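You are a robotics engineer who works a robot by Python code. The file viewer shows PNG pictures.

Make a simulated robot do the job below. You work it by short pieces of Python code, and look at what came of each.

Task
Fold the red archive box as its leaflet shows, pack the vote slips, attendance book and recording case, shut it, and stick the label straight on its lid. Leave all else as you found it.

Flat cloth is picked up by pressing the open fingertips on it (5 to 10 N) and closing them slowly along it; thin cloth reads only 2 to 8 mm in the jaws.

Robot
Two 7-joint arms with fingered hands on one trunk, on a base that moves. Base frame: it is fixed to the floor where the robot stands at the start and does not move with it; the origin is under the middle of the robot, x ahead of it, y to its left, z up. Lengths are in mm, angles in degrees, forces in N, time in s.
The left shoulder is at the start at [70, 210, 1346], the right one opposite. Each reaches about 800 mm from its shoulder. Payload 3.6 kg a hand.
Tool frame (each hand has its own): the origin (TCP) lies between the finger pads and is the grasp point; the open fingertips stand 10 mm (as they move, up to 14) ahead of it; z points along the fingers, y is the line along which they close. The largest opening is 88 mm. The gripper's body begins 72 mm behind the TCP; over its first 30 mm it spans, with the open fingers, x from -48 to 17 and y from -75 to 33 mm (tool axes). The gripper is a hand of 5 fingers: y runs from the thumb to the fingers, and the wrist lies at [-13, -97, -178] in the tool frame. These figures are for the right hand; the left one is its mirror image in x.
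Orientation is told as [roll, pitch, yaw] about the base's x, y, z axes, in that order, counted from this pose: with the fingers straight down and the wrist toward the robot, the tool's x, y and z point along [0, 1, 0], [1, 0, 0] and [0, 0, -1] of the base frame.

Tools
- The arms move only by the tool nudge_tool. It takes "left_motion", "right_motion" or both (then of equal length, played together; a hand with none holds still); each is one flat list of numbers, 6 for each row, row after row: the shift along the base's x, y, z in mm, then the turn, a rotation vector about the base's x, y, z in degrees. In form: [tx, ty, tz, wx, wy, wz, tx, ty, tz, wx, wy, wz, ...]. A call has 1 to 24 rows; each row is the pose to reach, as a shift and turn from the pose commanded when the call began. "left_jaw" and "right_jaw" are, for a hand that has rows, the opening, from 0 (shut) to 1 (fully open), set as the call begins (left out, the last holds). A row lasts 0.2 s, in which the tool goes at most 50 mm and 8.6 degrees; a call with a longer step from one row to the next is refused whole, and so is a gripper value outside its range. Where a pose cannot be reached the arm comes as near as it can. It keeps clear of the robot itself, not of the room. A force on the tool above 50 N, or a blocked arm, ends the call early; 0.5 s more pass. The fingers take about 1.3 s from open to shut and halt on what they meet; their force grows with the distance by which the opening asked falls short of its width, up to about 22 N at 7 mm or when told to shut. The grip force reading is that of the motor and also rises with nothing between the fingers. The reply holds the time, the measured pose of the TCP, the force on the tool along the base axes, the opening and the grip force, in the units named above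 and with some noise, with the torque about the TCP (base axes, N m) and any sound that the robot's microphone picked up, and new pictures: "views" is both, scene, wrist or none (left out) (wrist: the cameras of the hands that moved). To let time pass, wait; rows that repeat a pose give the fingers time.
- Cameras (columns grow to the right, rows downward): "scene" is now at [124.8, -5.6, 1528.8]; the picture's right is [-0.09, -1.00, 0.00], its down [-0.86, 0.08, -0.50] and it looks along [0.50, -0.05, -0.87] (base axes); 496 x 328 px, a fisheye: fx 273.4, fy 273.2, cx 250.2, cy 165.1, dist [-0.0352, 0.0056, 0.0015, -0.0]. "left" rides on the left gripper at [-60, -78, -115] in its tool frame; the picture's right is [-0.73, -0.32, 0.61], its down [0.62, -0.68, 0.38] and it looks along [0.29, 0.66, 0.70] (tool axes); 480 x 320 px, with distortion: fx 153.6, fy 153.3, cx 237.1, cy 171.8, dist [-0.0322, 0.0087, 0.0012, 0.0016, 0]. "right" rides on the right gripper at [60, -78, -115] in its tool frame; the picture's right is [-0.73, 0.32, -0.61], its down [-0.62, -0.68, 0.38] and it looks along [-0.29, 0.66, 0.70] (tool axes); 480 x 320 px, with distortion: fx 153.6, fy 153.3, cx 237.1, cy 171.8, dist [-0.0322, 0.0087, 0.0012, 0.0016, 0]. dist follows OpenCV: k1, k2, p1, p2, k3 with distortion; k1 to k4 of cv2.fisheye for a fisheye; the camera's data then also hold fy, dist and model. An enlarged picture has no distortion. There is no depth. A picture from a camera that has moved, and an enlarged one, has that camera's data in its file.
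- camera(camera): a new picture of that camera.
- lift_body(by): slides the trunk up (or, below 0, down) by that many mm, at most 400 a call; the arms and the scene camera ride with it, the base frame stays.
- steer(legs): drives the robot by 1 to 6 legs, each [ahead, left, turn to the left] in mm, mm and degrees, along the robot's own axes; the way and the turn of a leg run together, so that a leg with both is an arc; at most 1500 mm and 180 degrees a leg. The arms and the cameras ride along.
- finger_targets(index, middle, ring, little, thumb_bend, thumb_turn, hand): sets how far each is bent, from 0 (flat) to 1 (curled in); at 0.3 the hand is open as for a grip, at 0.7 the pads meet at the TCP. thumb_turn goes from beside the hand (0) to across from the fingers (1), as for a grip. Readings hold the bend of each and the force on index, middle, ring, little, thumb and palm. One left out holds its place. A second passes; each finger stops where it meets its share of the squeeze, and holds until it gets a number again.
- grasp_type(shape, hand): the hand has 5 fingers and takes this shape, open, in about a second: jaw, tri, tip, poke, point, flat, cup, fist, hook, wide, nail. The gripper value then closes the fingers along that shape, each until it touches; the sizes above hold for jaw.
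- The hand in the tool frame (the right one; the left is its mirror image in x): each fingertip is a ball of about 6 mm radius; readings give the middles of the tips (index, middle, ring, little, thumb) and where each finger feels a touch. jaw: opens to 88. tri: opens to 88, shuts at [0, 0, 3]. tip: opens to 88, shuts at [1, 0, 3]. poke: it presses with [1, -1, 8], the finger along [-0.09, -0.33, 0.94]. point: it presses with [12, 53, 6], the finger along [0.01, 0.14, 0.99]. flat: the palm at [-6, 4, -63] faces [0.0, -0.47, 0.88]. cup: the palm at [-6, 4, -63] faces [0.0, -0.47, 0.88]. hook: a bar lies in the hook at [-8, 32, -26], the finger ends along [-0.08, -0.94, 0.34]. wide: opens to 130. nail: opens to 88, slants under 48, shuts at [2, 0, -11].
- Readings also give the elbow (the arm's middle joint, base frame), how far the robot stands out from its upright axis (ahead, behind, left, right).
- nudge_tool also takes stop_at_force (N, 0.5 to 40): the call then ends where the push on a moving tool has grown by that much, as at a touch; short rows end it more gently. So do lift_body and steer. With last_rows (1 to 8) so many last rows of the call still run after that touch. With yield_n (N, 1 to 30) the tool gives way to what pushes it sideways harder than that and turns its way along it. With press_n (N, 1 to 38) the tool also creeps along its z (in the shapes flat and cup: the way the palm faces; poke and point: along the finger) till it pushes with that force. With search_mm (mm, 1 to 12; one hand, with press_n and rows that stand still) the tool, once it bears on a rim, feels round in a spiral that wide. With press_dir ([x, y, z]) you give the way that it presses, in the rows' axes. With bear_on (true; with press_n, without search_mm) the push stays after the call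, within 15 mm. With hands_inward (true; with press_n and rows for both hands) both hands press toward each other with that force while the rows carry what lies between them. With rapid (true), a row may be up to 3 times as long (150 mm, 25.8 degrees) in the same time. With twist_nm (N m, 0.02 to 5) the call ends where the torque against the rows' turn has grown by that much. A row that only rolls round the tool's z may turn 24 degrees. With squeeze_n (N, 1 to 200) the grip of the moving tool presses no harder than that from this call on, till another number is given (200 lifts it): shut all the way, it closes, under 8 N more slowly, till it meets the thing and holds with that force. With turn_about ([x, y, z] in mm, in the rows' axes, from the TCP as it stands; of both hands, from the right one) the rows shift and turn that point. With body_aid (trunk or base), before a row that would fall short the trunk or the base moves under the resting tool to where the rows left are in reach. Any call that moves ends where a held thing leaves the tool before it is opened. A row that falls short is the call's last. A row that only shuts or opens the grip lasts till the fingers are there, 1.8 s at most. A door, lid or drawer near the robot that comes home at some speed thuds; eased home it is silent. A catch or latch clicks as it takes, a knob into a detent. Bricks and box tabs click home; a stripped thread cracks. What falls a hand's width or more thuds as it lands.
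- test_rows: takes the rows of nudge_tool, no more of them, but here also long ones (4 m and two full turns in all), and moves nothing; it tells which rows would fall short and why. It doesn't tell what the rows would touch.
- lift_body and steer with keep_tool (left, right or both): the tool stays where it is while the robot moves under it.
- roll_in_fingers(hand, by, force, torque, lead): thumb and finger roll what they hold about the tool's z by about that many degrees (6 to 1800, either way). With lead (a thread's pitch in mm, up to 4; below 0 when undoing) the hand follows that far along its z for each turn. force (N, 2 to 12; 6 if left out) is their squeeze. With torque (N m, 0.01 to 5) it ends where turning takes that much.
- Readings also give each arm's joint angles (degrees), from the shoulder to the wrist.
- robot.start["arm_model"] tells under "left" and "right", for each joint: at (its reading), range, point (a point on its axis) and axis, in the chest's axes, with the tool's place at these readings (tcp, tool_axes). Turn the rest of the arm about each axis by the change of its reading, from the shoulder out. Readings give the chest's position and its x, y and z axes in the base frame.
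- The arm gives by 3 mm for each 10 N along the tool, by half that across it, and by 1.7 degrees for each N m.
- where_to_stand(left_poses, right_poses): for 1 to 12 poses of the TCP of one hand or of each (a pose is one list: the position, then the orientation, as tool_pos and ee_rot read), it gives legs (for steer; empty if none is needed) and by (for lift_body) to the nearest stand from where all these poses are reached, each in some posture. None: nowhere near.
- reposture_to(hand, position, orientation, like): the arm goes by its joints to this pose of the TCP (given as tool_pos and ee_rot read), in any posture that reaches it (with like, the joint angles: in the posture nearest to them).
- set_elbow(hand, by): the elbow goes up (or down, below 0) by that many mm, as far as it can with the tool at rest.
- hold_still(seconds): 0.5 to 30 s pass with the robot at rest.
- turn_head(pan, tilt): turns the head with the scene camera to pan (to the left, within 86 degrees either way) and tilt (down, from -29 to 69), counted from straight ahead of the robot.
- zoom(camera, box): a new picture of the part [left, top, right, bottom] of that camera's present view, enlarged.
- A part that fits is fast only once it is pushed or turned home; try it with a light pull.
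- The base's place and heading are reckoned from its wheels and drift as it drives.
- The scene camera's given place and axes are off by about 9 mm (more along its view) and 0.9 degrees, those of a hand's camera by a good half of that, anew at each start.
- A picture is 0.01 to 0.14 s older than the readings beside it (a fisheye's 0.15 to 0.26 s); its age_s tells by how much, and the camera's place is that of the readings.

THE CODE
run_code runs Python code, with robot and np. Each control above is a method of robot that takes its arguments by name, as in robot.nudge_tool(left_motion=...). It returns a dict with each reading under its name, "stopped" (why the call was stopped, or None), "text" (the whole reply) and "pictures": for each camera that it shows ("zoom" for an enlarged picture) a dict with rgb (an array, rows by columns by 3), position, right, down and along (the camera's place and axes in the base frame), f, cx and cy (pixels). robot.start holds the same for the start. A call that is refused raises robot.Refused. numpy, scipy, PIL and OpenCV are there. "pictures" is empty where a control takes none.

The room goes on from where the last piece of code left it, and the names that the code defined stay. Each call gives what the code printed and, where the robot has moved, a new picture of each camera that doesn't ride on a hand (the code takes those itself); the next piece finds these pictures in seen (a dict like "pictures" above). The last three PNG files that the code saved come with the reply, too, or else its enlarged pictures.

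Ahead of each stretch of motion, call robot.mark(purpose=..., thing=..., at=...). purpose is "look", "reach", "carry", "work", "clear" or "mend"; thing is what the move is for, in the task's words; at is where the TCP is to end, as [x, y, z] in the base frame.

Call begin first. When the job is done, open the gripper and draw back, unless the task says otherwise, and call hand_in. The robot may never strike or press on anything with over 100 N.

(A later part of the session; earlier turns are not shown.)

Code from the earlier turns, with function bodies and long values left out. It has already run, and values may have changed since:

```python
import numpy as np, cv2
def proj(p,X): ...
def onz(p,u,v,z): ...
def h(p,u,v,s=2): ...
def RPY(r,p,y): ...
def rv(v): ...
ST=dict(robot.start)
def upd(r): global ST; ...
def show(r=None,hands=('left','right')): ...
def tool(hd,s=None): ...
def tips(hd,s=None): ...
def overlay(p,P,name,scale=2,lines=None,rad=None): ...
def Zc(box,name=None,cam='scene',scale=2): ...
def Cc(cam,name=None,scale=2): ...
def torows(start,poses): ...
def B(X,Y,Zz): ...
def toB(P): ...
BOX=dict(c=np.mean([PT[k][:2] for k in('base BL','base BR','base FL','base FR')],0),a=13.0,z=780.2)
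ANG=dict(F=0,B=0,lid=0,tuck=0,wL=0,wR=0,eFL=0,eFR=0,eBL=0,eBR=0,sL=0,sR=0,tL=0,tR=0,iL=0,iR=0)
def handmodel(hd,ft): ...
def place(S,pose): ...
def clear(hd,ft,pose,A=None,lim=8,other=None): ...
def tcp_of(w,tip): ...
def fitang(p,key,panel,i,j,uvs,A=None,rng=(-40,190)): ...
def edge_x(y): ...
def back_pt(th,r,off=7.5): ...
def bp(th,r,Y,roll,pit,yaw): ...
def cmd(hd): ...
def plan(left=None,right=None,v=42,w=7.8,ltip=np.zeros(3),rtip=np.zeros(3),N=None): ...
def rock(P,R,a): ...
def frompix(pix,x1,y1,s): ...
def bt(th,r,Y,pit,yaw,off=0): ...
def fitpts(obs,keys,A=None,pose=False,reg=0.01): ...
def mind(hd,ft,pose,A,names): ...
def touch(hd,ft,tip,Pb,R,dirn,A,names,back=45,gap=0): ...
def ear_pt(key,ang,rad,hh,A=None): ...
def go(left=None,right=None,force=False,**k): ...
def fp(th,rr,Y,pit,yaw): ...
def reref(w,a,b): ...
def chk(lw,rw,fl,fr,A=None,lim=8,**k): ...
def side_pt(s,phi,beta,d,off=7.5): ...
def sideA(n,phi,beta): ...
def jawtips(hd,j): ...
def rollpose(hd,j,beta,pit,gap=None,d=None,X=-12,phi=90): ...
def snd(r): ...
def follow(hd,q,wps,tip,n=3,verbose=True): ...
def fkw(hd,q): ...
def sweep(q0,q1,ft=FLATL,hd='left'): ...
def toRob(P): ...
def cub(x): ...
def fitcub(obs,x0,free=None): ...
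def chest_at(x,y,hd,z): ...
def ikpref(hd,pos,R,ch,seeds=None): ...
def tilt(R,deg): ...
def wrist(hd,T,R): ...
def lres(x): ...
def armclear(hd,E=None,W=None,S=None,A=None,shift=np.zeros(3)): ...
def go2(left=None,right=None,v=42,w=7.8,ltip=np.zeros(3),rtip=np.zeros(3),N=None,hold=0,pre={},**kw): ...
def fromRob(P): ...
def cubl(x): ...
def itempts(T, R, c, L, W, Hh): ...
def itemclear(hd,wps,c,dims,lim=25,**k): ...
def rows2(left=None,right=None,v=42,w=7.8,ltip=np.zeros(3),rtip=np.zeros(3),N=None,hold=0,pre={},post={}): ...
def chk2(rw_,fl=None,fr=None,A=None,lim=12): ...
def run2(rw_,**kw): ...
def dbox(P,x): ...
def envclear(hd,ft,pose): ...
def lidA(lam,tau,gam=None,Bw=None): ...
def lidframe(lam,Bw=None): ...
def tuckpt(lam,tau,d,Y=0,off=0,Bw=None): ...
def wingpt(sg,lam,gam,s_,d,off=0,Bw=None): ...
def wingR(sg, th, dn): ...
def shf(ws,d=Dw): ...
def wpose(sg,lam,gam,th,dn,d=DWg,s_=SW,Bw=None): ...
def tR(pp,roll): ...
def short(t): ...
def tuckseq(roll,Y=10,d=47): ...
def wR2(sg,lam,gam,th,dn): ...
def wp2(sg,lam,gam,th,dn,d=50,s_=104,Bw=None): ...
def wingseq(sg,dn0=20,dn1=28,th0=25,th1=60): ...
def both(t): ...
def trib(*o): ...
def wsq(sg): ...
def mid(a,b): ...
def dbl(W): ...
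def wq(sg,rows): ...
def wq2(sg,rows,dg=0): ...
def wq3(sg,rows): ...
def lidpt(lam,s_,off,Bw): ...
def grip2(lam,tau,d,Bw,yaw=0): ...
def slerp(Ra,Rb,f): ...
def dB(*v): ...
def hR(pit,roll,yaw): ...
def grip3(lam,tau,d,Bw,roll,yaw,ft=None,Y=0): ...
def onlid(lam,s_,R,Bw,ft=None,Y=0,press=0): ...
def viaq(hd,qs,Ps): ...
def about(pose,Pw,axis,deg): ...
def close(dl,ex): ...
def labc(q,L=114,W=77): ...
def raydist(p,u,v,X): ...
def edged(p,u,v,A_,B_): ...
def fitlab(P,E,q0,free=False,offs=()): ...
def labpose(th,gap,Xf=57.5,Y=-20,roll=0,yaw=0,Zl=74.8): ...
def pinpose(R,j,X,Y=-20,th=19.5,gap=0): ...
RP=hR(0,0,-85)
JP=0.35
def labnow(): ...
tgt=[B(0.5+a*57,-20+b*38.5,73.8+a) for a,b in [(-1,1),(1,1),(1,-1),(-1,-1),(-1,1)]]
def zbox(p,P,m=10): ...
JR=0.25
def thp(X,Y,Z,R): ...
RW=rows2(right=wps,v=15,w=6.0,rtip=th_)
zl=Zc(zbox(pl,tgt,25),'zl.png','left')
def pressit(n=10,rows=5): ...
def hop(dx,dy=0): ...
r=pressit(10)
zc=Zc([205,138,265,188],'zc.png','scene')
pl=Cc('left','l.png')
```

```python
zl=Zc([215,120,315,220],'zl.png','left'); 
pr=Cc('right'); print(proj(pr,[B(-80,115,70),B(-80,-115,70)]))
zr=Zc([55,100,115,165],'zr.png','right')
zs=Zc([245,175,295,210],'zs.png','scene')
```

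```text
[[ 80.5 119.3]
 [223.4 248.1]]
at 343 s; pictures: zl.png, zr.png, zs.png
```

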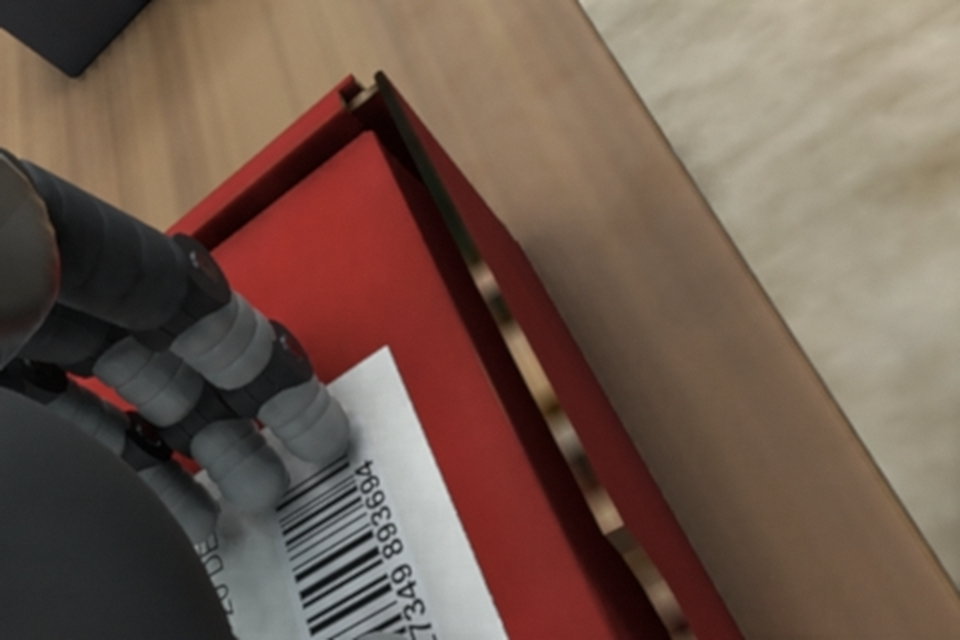

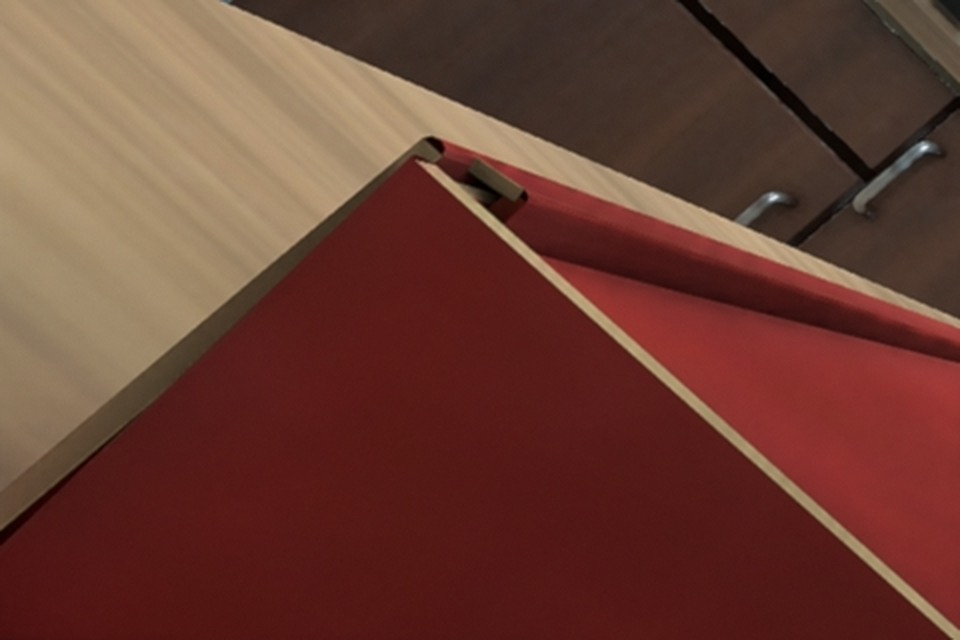

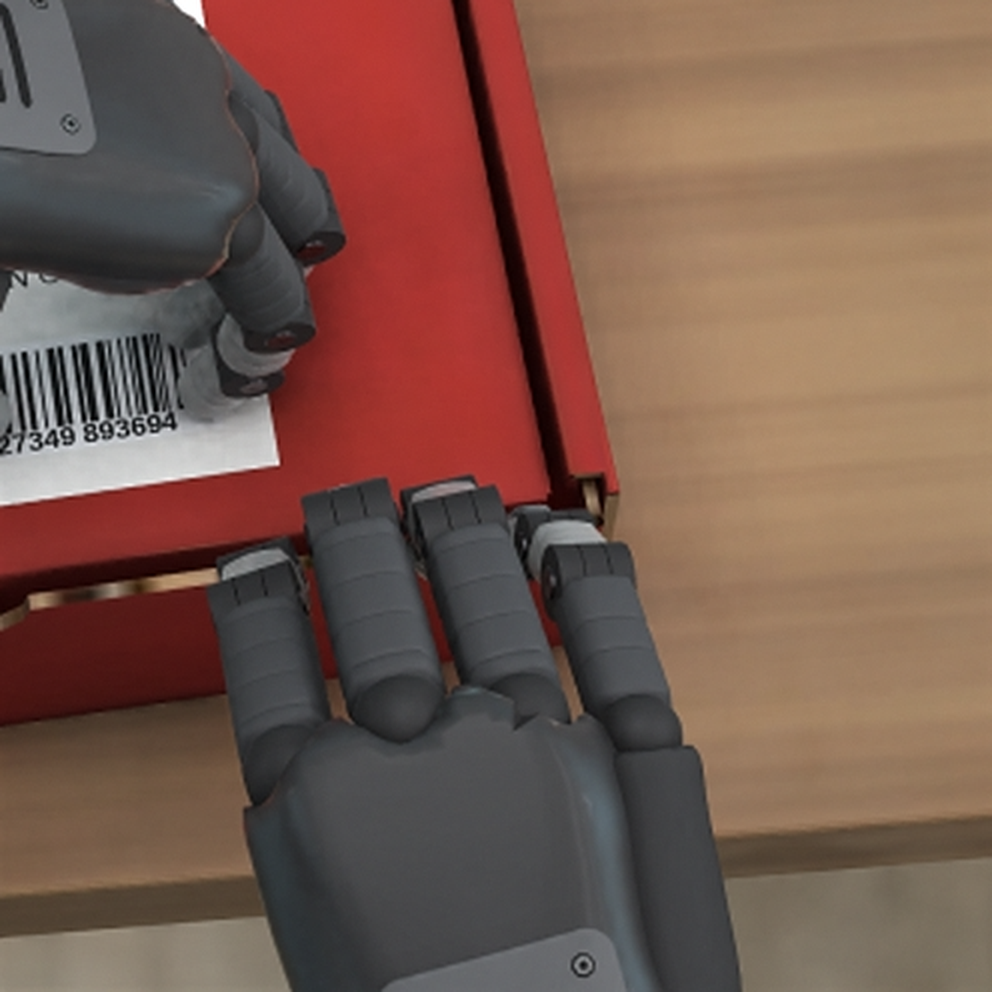

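```python
fr=np.array(ST['right_fingertips']); fl=np.array(ST['left_fingertips'])
RWl=hR(-48,0,3); tipR=(fr[0]+fr[1])/2
Tl,Rl=tool('left'); a=toB(Tl); z=a[2]
RP2=hR(0,-3,-85)
Lend=(B(-45,-11,82.6),RP2)
Lrows=[(B(a[0],a[1],z+4),RP),(B(a[0]-1,a[1]+4,z+9),slerp(RP,RP2,.3)),(B(-44.5,-17,z+10),slerp(RP,RP2,.7)),(B(-45,-12,z+6),RP2),Lend]
RW=rows2(right=[(B(-108,-48,95),RWl),(B(-96,-45,62),RWl)],rtip=tipR,N=5)
RW['left']=(cmd('left'),Lrows)
chk2(RW,fl=fl,fr=fr,A=ANG,lim=10)
pe=RW['right'][1][-1]; print(toB(fr@pe[1].T+pe[0]).round(1)); print(toB(fl@Lend[1].T+Lend[0]).round(1))
print(clear('right',fr,(pe[0]+dB(9,0,0),pe[1]),ANG,lim=10))
```

```text
0 L lid:idx=4 lid:mid=4 lid:ring=5 lid:thb=4 other:palm-midS=52 | R 
1 L lid:idx=9 lid:mid=9 lid:ring=10 lid:thb=10 other:idxS-midS=50 | R 
2 L lid:mid=9 other:idxS-midS=46 | R 
3 L lid:idx=6 lid:mid=5 lid:ring=6 lid:thb=7 other:idxS-midS=39 | R 
4 L lid:idx=1 lid:mid=0 lid:ring=1 lid:thb=2 lid:midS=10 other:idx-midS=36 | R F:idx=8 F:mid=5 F:ring=7 F:idxS=9 F:midS=5 F:ringS=7
every row is in reach
[[ -96.4  -37.8   62.4]
 [ -95.6  -52.2   61.6]
 [ -98.   -66.2   64.7]
 [-103.2  -77.9   73.5]
 [-119.2  -44.6   37.2]]
[[-48.3 -33.   79.5]
 [-34.5 -31.2  78.8]
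 [-20.9 -31.4  79.7]
 [ -6.  -32.5  91.5]
 [-47.2  10.   80.8]]
F:idx=-1 F:mid=-4 F:ring=-1 F:lit=5 F:idxS=0 F:midS=-4 F:ringS=-1 F:litS=8 lid:idx=8 lid:mid=6 lid:ring=8 lid:idxS=9 lid:midS=7 lid:ringS=9 tuck:idx=8 tuck:mid=6 tuck:ring=8 tuck:idxS=9 tuck:midS=7 tuck:ringS=9
at 343 s; pictures: scene
```

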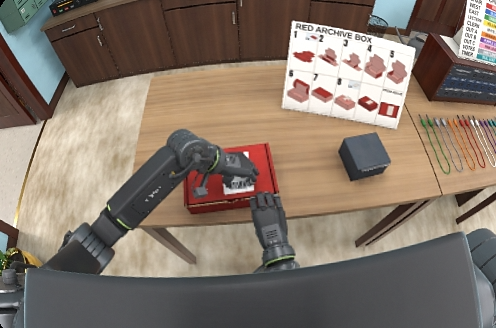

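```python
RP2=rv([0,0,BOX['a']])@RPY(0,-3.5,-85)
Lend=(B(-45,-12,82.3),RP2)
print(toB(fl@Lend[1].T+Lend[0]).round(1))
Lrows=[(B(a[0],a[1],z+4),RP),(B(a[0]-1,a[1]+4,z+9),slerp(RP,RP2,.3)),(B(-44.5,-18,z+10),slerp(RP,RP2,.7)),(B(-45,-13,z+6),RP2),Lend]
RW['left']=(cmd('left'),Lrows)
robot.mark(purpose='work',thing='label',at=[float(x) for x in Lend[0].round(1)])
r=run2(RW)
r=upd(robot.nudge_tool(left_motion=[0]*6*4,press_n=13,press_dir=[0,0,-1],bear_on=True)); show(r); print(snd(r),toB(tips('left')).round(1).tolist(),toB(tips('right')).round(1).tolist())
zl0=Zc([215,120,315,220],'zl0.png','left'); zs0=Zc([180,185,240,225],'zs0.png','scene')
```

```text
[[-48.1 -34.1  80.2]
 [-34.3 -32.3  80.3]
 [-20.7 -32.4  82. ]
 [ -6.5 -32.8  94.6]
 [-47.1   8.8  79.2]]
t 344.3 stopped: None
  right [513.8, 326.7, 831.3] [-3.3, -47.5, 3.6] F [0.0, 0.8, 0.3] w 22.1 ff [0.0, 0.0, 0.1, 0.1, 0.0, 0.1]
  left [576.2, 356.4, 864.6] [0.0, -3.3, -85.7] F [0.6, 0.4, 3.5] w 31.3 ff [0.1, 0.0, 0.0, 0.0, 3.4, 0.1]
   []
t 345.4 stopped: None
  left [576.6, 356.2, 864.3] [0.0, -3.1, -85.5] F [0.3, 1.8, 13.5] w 30.5 ff [0.0, 0.1, 0.0, 0.1, 13.2, 0.1]
  right [513.3, 326.8, 831.6] [-3.3, -47.5, 3.6] F [0.7, 1.5, 0.1] w 22.1 ff [0.0, 0.0, 0.0, 0.1, 0.1, 0.1]
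[] [[-47.2, -35.1, 82.0], [-33.6, -32.5, 81.8], [-19.6, -32.5, 83.6], [-5.4, -32.9, 96.2], [-44.9, 9.4, 80.1]] [[-93.7, -37.0, 61.9], [-92.8, -51.3, 61.0], [-95.3, -65.4, 64.1], [-100.4, -77.0, 73.0], [-116.6, -43.7, 36.8]]
at 345 s; pictures: scene, zl0.png, zs0.png
```

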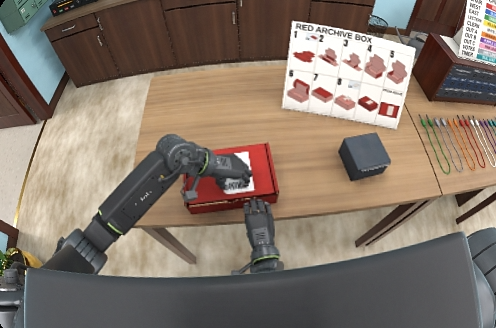

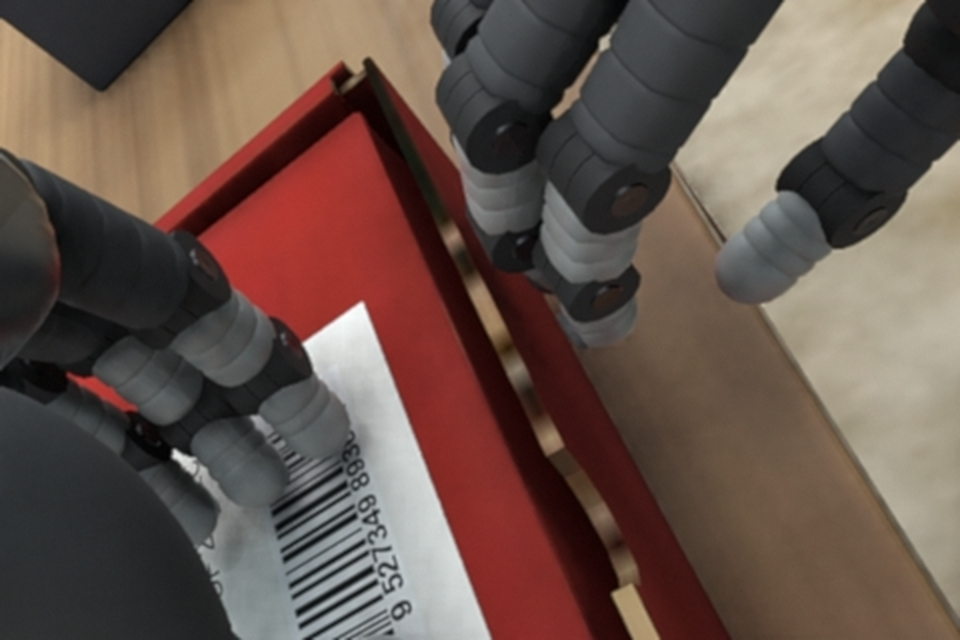

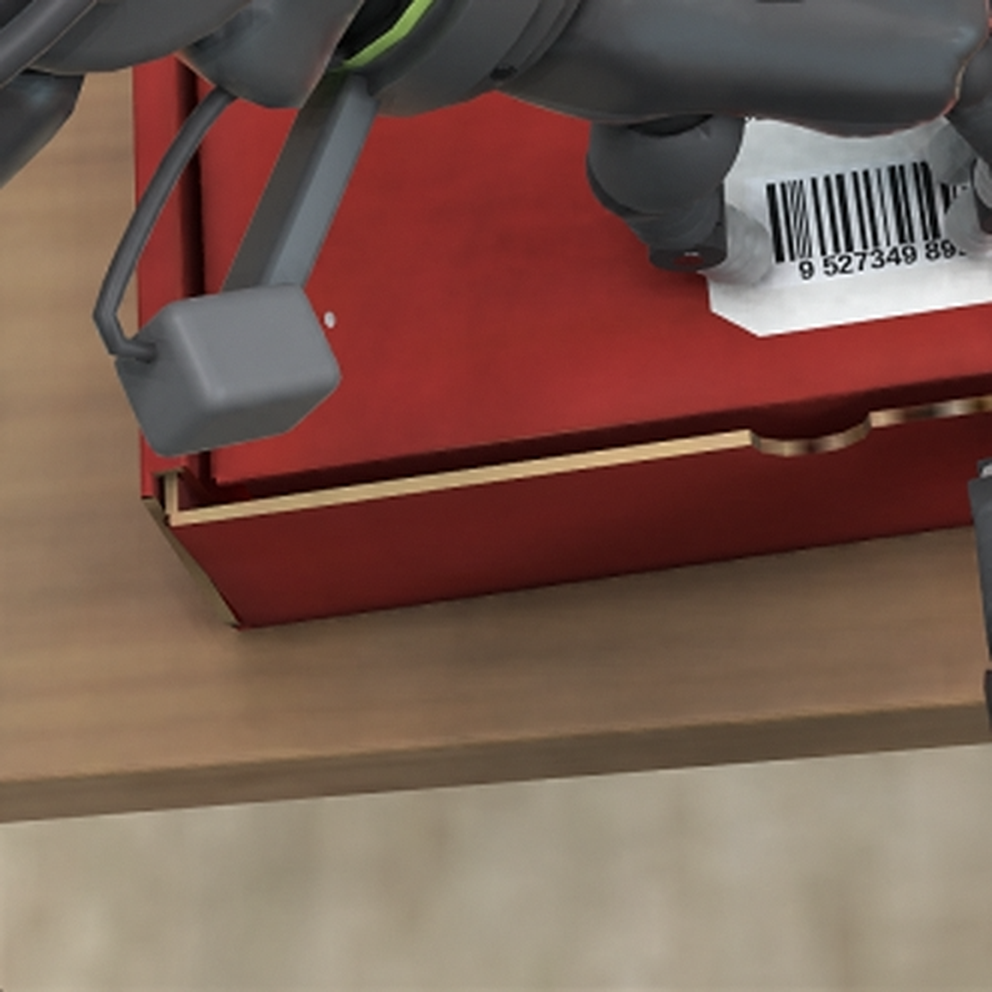

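```python
Tr,Rr=cmd('right'); robot.mark(purpose='work',thing='red archive box',at=[float(x) for x in (Tr+dB(11,0,0)).round(1)])
rows=torows((Tr,Rr),[(Tr+dB(d,0,0),Rr) for d in (3.5,6.5,9,11,12.5)])
r=upd(robot.nudge_tool(right_motion=rows,stop_at_force=4)); show(r); print(snd(r),toB(tips('right')).round(1).tolist())
zl1=Zc([215,120,315,220],'zl1.png','left'); zs1=Zc([180,185,240,225],'zs1.png','scene')
```

```text
t 347.3 stopped: stopped in row 5 (right hand): the force on the tool changed by as much as was asked; the commanded pose now lies on the row's line, as far along as the tool got
  left [576.7, 356.4, 864.4] [0.0, -3.1, -85.6] F [2.9, 2.8, 12.7] w 30.0 ff [0.1, 0.1, 0.0, 0.0, 12.8, 0.1]
  right [523.9, 328.4, 832.4] [-3.5, -47.6, 3.7] F [-3.5, 0.1, 0.8] w 22.4 ff [0.0, 3.3, 0.0, 0.0, 0.1, 0.1]
["stopped in row 5 (right hand): the force on the tool changed by as much as was asked; the commanded pose now lies on the row's line, as far along as the tool got"] [[-83.1, -35.2, 62.7], [-83.1, -49.6, 63.6], [-84.8, -63.6, 65.0], [-89.9, -75.2, 73.9], [-106.0, -42.0, 37.6]]
at 347 s; pictures: scene, zl1.png, zs1.png
```

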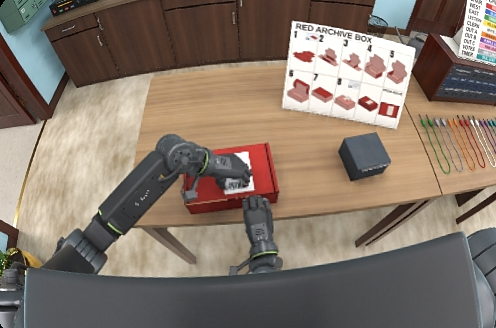

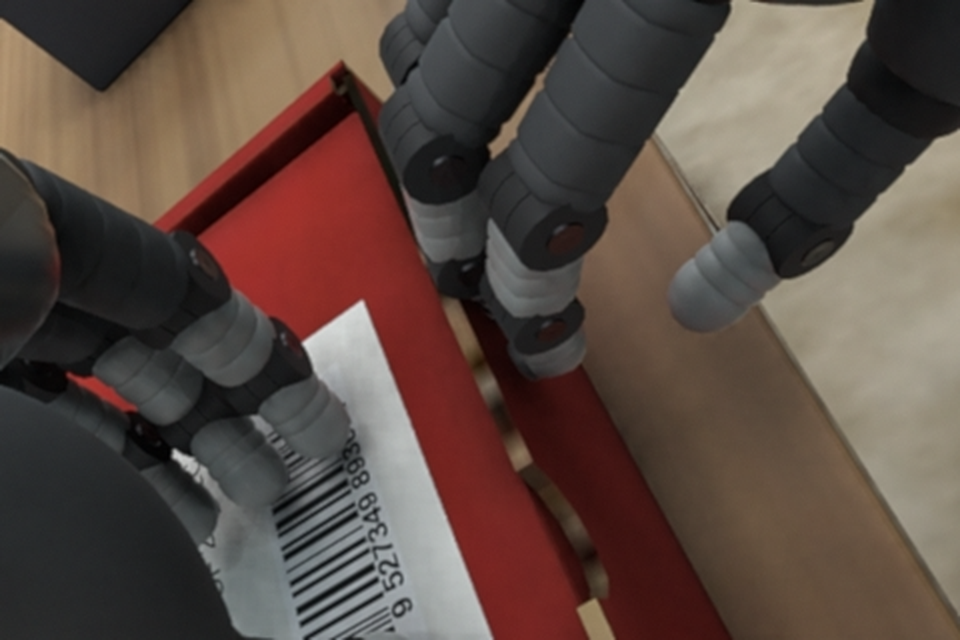

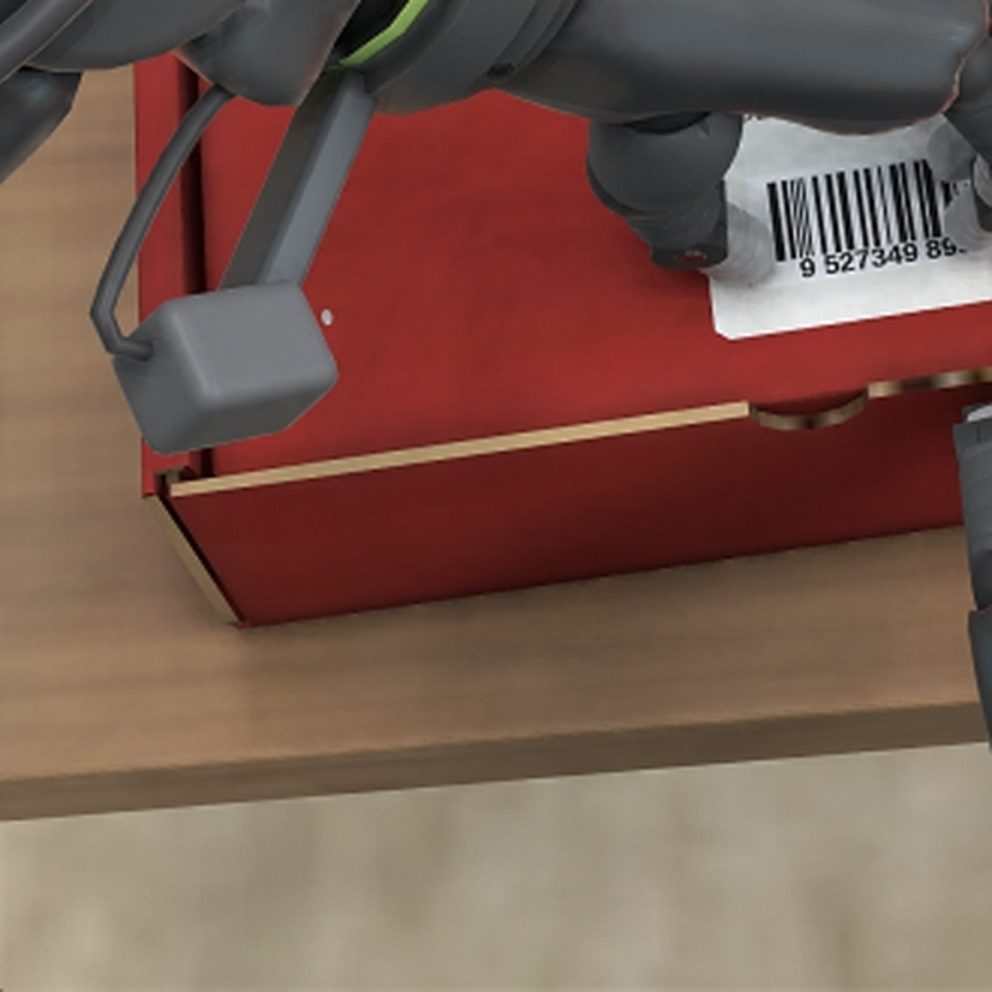

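```python
zA=Zc([205,138,265,188],'zA.png','scene')
Tl,Rl=tool('left'); a=toB(Tl); z=a[2]
RP3=rv([0,0,BOX['a']])@RPY(0,-1.3,-87); J3=0.28
Lrows=[(B(a[0]+1,a[1],z+5),RP2),(B(a[0]+16,a[1]-4,z+12),slerp(RP2,RP3,.25)),(B(-2,-22,97),slerp(RP2,RP3,.55)),(B(24,-29,96),slerp(RP2,RP3,.85)),(B(35,-31.5,90),RP3),(B(36,-32,85.8),RP3)]
RW={'left':(cmd('left'),Lrows)}
robot.mark(purpose='work',thing='label',at=[float(x) for x in B(-48,-32,83).round(1)])
r=run2(RW,left_jaw=J3)
rows=[0]*12+[float(x) for d in (-2.5,-6,-6) for x in list(dB(d,0,0))+[0,0,0]]
r=upd(robot.nudge_tool(left_motion=rows,press_n=6,press_dir=[0,0,-1])); show(r); print(snd(r),toB(tips('left')).round(1).tolist())
zB=Zc([205,138,265,188],'zB.png','scene'); overlay(zB,None,'zB.png',lines=[tgt]); overlay(zA,None,'zA.png',lines=[tgt])
pl=Cc('left'); zl=Zc(zbox(pl,tgt,25),'zl.png','left'); overlay(zl,None,'zl.png',lines=[tgt])
```

```text
t 349.2 stopped: None
  left [655.4, 333.3, 866.9] [-0.1, -1.3, -88.2] F [0.3, 0.6, -0.4] w 22.9 ff [0.0, 0.1, 0.0, 0.0, 0.0, 0.0]
   []
t 350.6 stopped: None
  left [650.9, 333.3, 864.6] [0.0, -1.2, -88.2] F [1.7, 0.6, 4.9] w 25.0 ff [0.0, 0.6, 0.0, 0.1, 4.5, 0.0]
  right [524.6, 326.5, 832.6] [-3.5, -47.5, 3.6] F [-0.6, 0.2, 0.6] w 22.0 ff [0.0, 0.1, 0.0, 0.0, 0.0, 0.0]
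[] [[26.2, -52.4, 81.1], [40.8, -51.9, 81.7], [54.6, -51.5, 84.3], [67.3, -53.3, 95.2], [30.6, -14.4, 81.6]]
at 351 s; pictures: scene, zB.png, zA.png, zl.png
```

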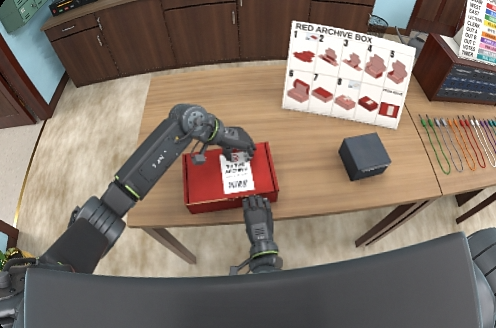

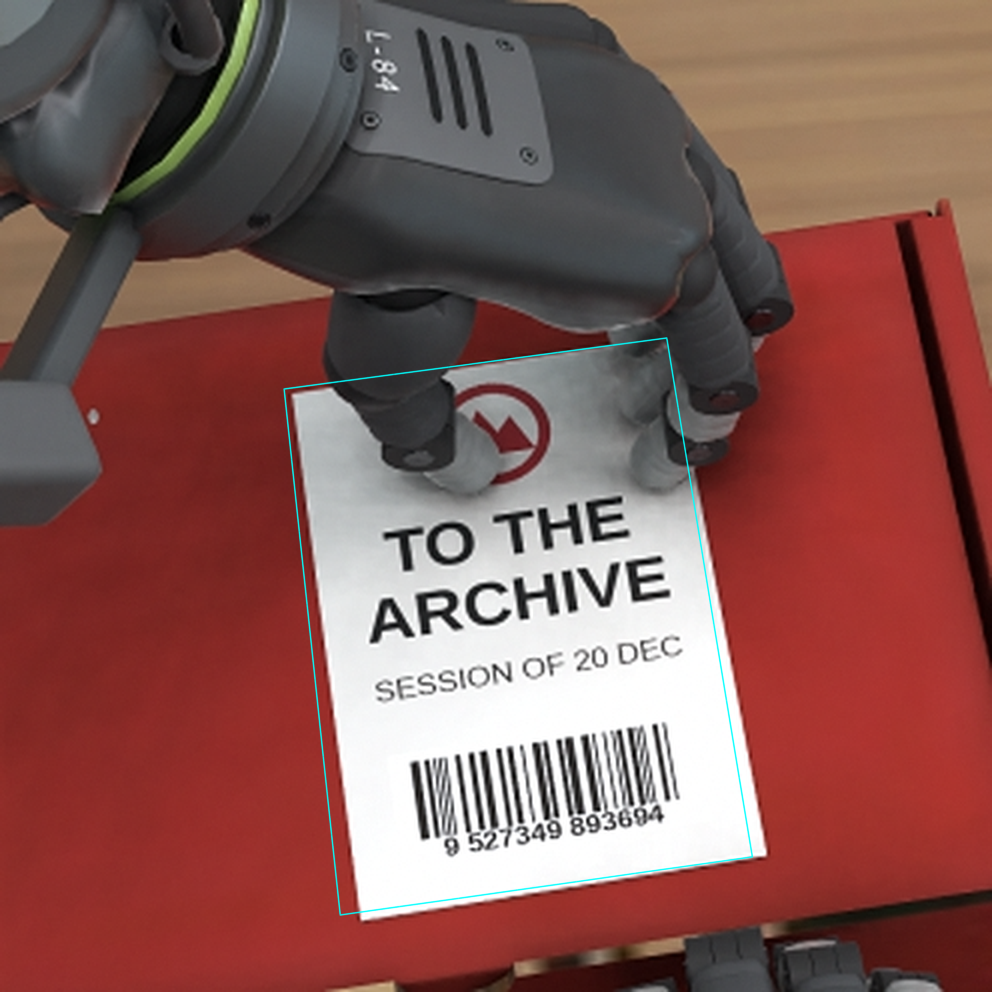

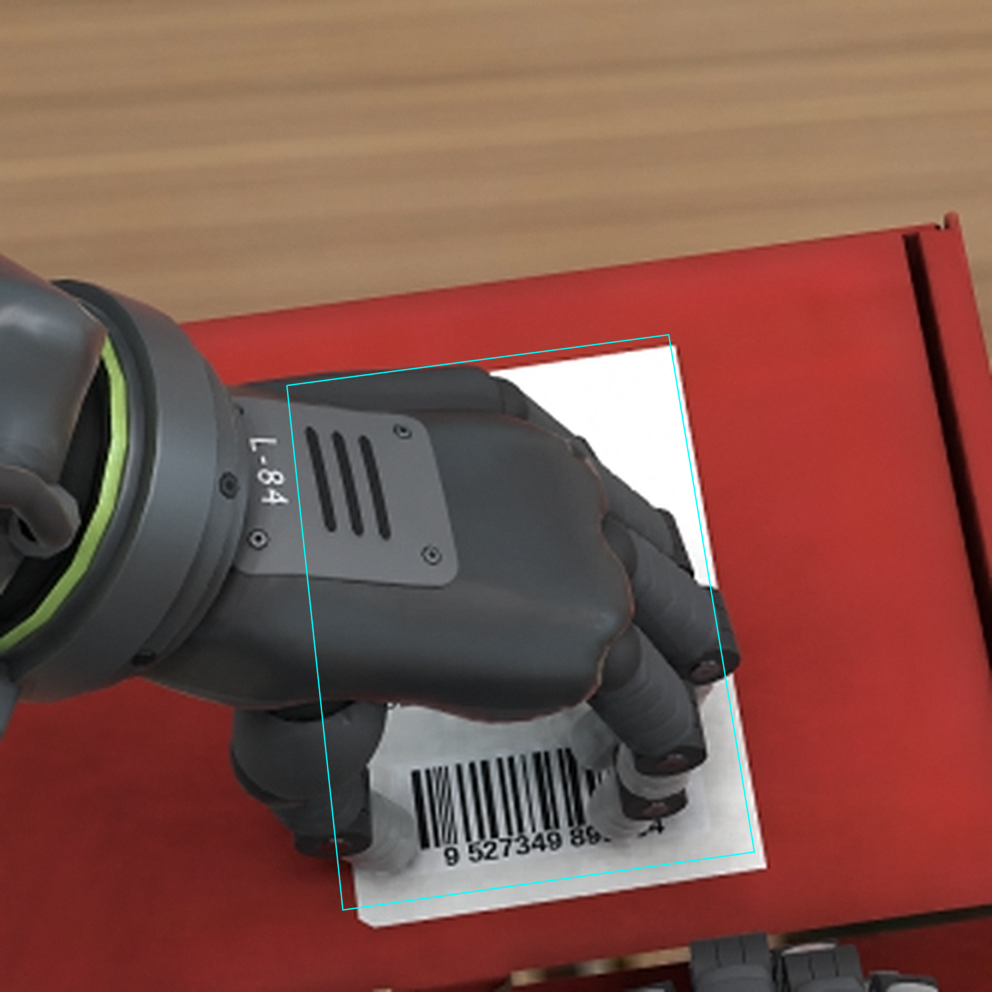

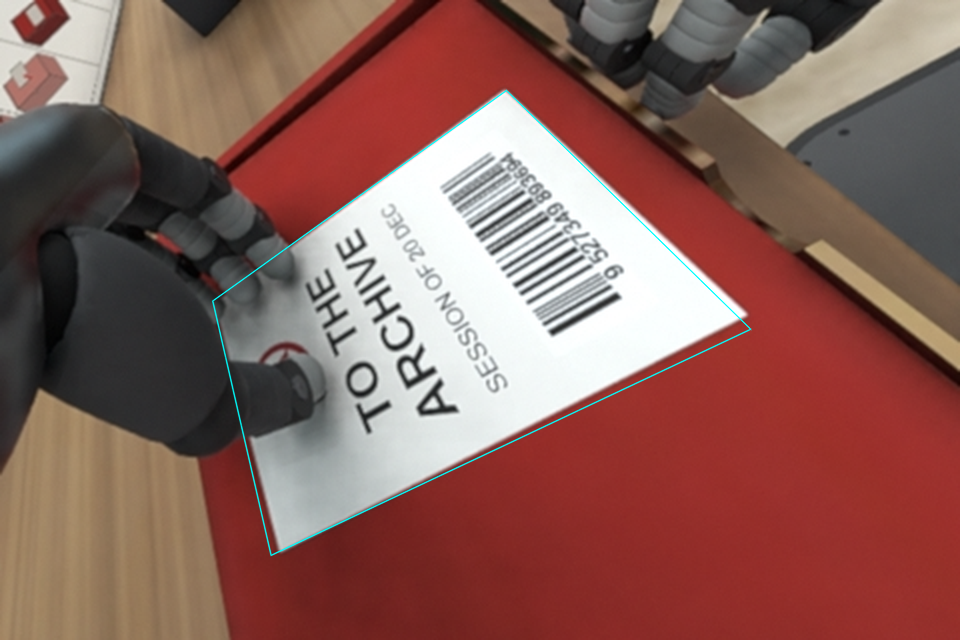

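```python
Tl,Rl=cmd('left'); RP4=rv([0,0,BOX['a']])@RPY(0,0,-87)
ds=(-6,-18,-34,-50,-64,-74,-78)
rows=torows((Tl,Rl),[(Tl+dB(d,0,0.017*d),slerp(Rl,RP4,min(1,(i+1)/2))) for i,d in enumerate(ds)])
print(clear('left',ST['left_fingertips'],(Tl+dB(-78,0,0),RP4),ANG,lim=-5,other=place(handmodel('right',ST['right_fingertips']),tool('right'))))
robot.mark(purpose='work',thing='label',at=[float(x) for x in (Tl+dB(-78,0,0)).round(1)])
r=upd(robot.nudge_tool(left_motion=rows,press_n=7,press_dir=[0,0,-1])); show(r); print(snd(r),toB(tips('left')).round(1).tolist())
zB=Zc([205,138,265,188],'zB.png','scene'); overlay(zB,None,'zB.png',lines=[tgt])
```

```text
other:idx-midS=14
t 352.7 stopped: None
  left [571.9, 335.3, 861.9] [-0.1, 0.2, -87.6] F [1.9, -1.0, 4.7] w 24.6 ff [0.0, 3.8, 0.0, 0.1, 1.5, 0.0]
  right [524.7, 326.5, 832.5] [-3.5, -47.5, 3.6] F [0.6, -0.3, -0.6] w 22.0 ff [0.1, 0.0, 0.0, 0.0, 0.1, 0.1]
[] [[-52.5, -52.1, 78.7], [-38.0, -50.8, 78.5], [-24.2, -50.3, 81.1], [-11.5, -52.3, 92.0], [-48.3, -14.2, 78.4]]
at 353 s; pictures: scene, zB.png
```

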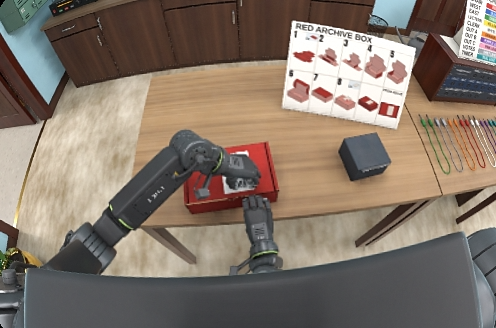

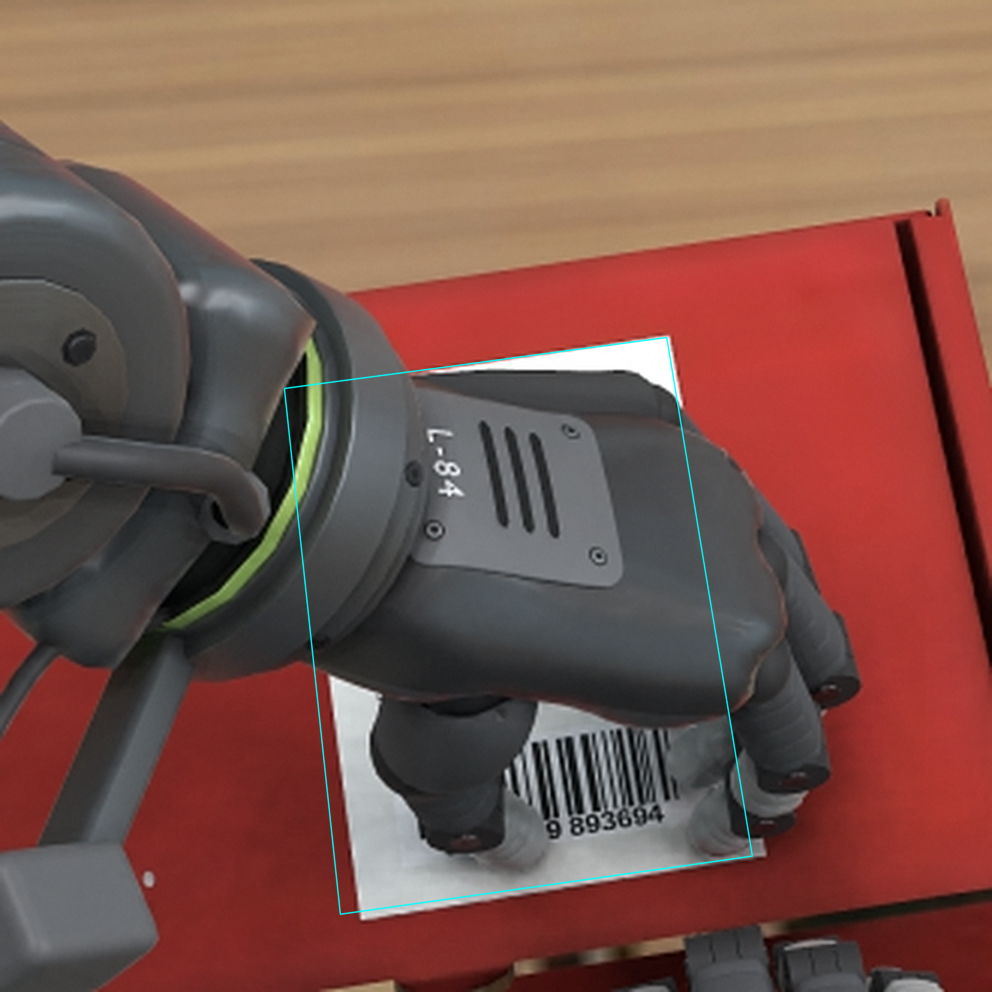

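```python
Tl,Rl=cmd('left'); Tr,Rr=cmd('right')
L1=(Tl+dB(0,8,32),Rl); R1_=(Tr+dB(-32,-12,22),Rr)
L2=(B(-70,165,190),hR(-8,-5,-55)); R2_=(B(-140,-150,175),hR(-32,0,3))
RWa=rows2(left=[L1],right=[R1_],N=2)
chk2(RWa,A=ANG,lim=8)
print(robot.test_rows(left_motion=torows((Tl,Rl),[L1,L2]),right_motion=torows((Tr,Rr),[R1_,R2_]))['text'].split('\n')[0])
robot.mark(purpose='clear',thing='red archive box',at=[float(x) for x in L2[0].round(1)])
r=run2(RWa)
RWb=rows2(left=[L2],right=[R2_],v=45)
t=chk2(RWb,fl=jawtips('left',1),fr=jawtips('right',1),A=ANG,lim=15)
r=run2(RWb,left_jaw=1,right_jaw=1)
zb=Zc([175,130,290,220],'zb.png','scene')
pl=Cc('left','l.png'); pr=Cc('right','r.png')
```

```text
0 L other:idx-midS=30 | R F:mid=8
1 L other:idx-midS=48 | R 
every row is in reach
every row is in reach
t 353.6 stopped: None
  left [570.9, 341.6, 892.4] [-0.2, 0.3, -87.6] F [-0.8, 0.6, 0.2] w 25.0 ff [0.0, 0.1, 0.0, 0.0, 0.0, 0.0]
  right [492.2, 316.1, 855.1] [-3.4, -47.4, 3.6] F [0.6, 0.4, 0.2] w 22.0 ff [0.0, 0.1, 0.0, 0.0, 0.0, 0.0]
   []
0 L other:idx-idx=30 | R 
1 L other:idx-idx=62 | R 
2 L other:idx-idx=115 | R 
3 L other:idx-idx=172 | R 
4 L other:idx-idx=231 | R 
5 L other:idx-idx=257 | R 
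every row is in reach
t 355.8 stopped: None
  left [553.4, 536.1, 972.3] [1.5, -4.8, -56.3] F [0.5, 0.2, -0.2] w 82.3 ff [0.1, 0.0, 0.0, 0.0, 0.1, 0.0]
  right [477.1, 217.6, 953.2] [-1.6, -32.2, 2.5] F [0.3, -0.9, -0.3] w 83.1 ff [0.1, 0.1, 0.0, 0.0, 0.0, 0.0]
   []
at 356 s; pictures: scene, zb.png, l.png, r.png
```

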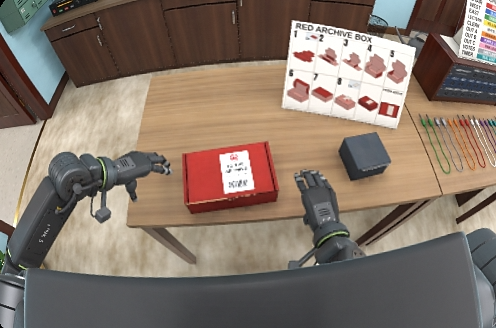

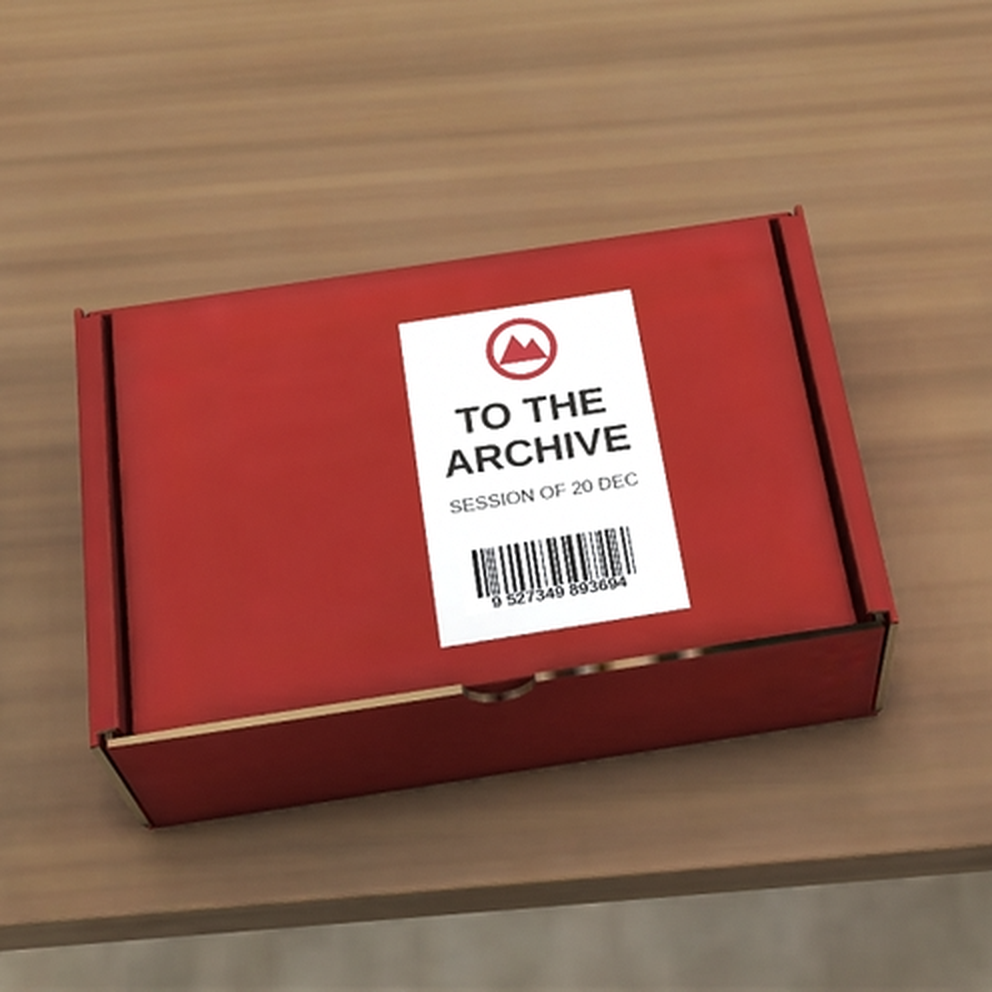

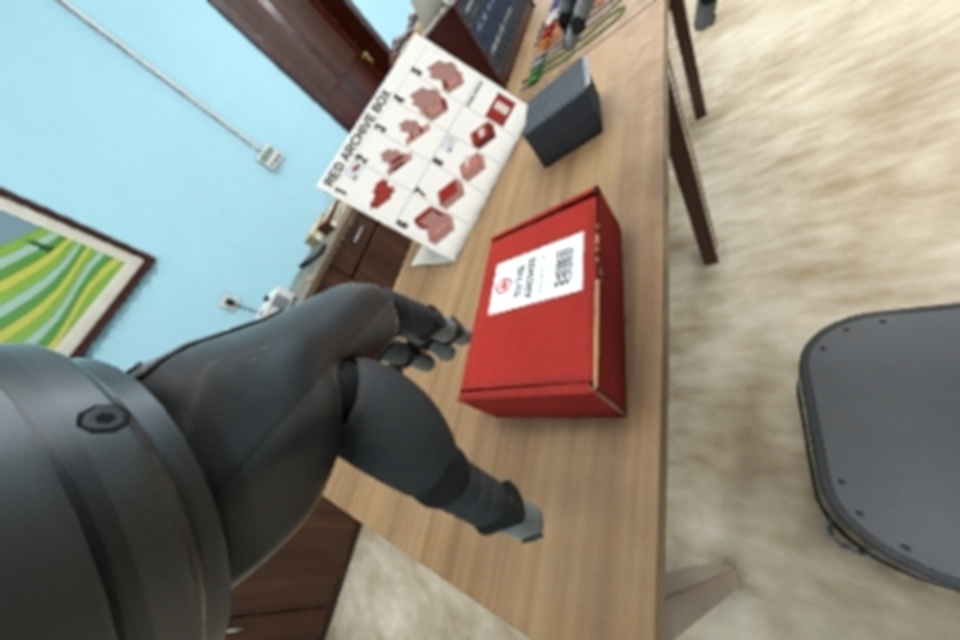

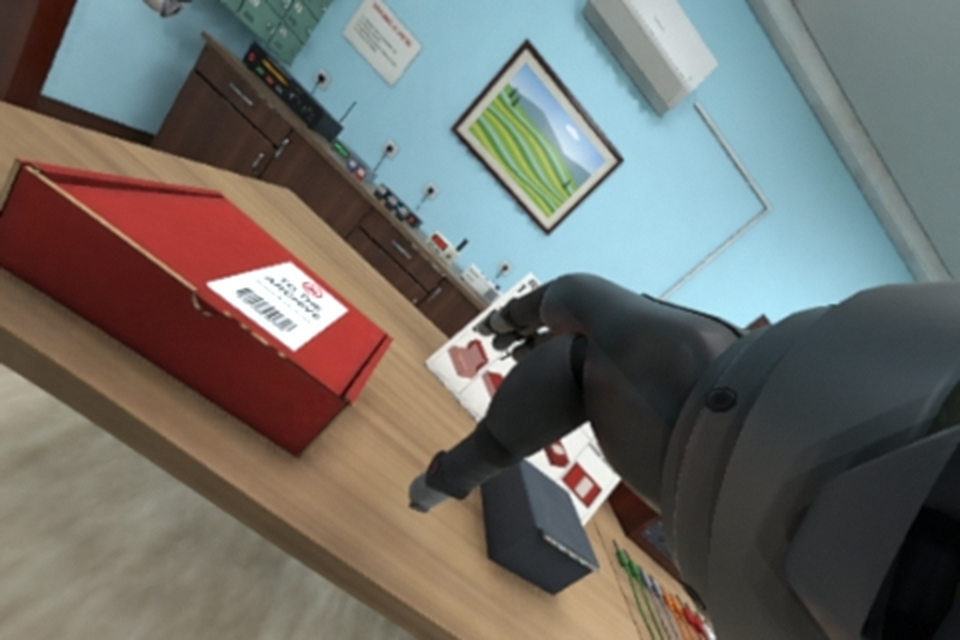

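```python
Z=780.2+74
g=lambda u,v,z=Z: onz(*h(zb,u,v),z)
lab=np.array([g(440,647),g(398,323),g(631,289),g(691,607)])
lid=np.array([g(132,730),g(111,316),g(768,220),g(855,618)])
ang=lambda d: np.degrees(np.arctan2(d[1],d[0]))
al=np.mean([ang(lab[1]-lab[0]),ang(lab[2]-lab[3])]); ad=np.mean([ang(lid[1]-lid[0]),ang(lid[2]-lid[3])])
print('long edges: label',round(al,2),'lid',round(ad,2),' cross edges:',round(ang(lab[1]-lab[2]),2),round(ang(lid[1]-lid[2]),2))
print('label centre from lid centre',((lab.mean(0)-lid.mean(0))@rv([0,0,ad])).round(1))
import time; time.sleep(3)
zb2=Zc([175,130,290,220],'zb2.png','scene')
pl=Cc('left'); zl=Zc([220,85,325,215],'zl.png','left')
ps=Cc('scene','s.png')
```

```text
long edges: label 0.29 lid -0.06  cross edges: 90.08 90.19
label centre from lid centre [ -3.6 -22.    0. ]
at 356 s; pictures: zb2.png, zl.png, s.png
```

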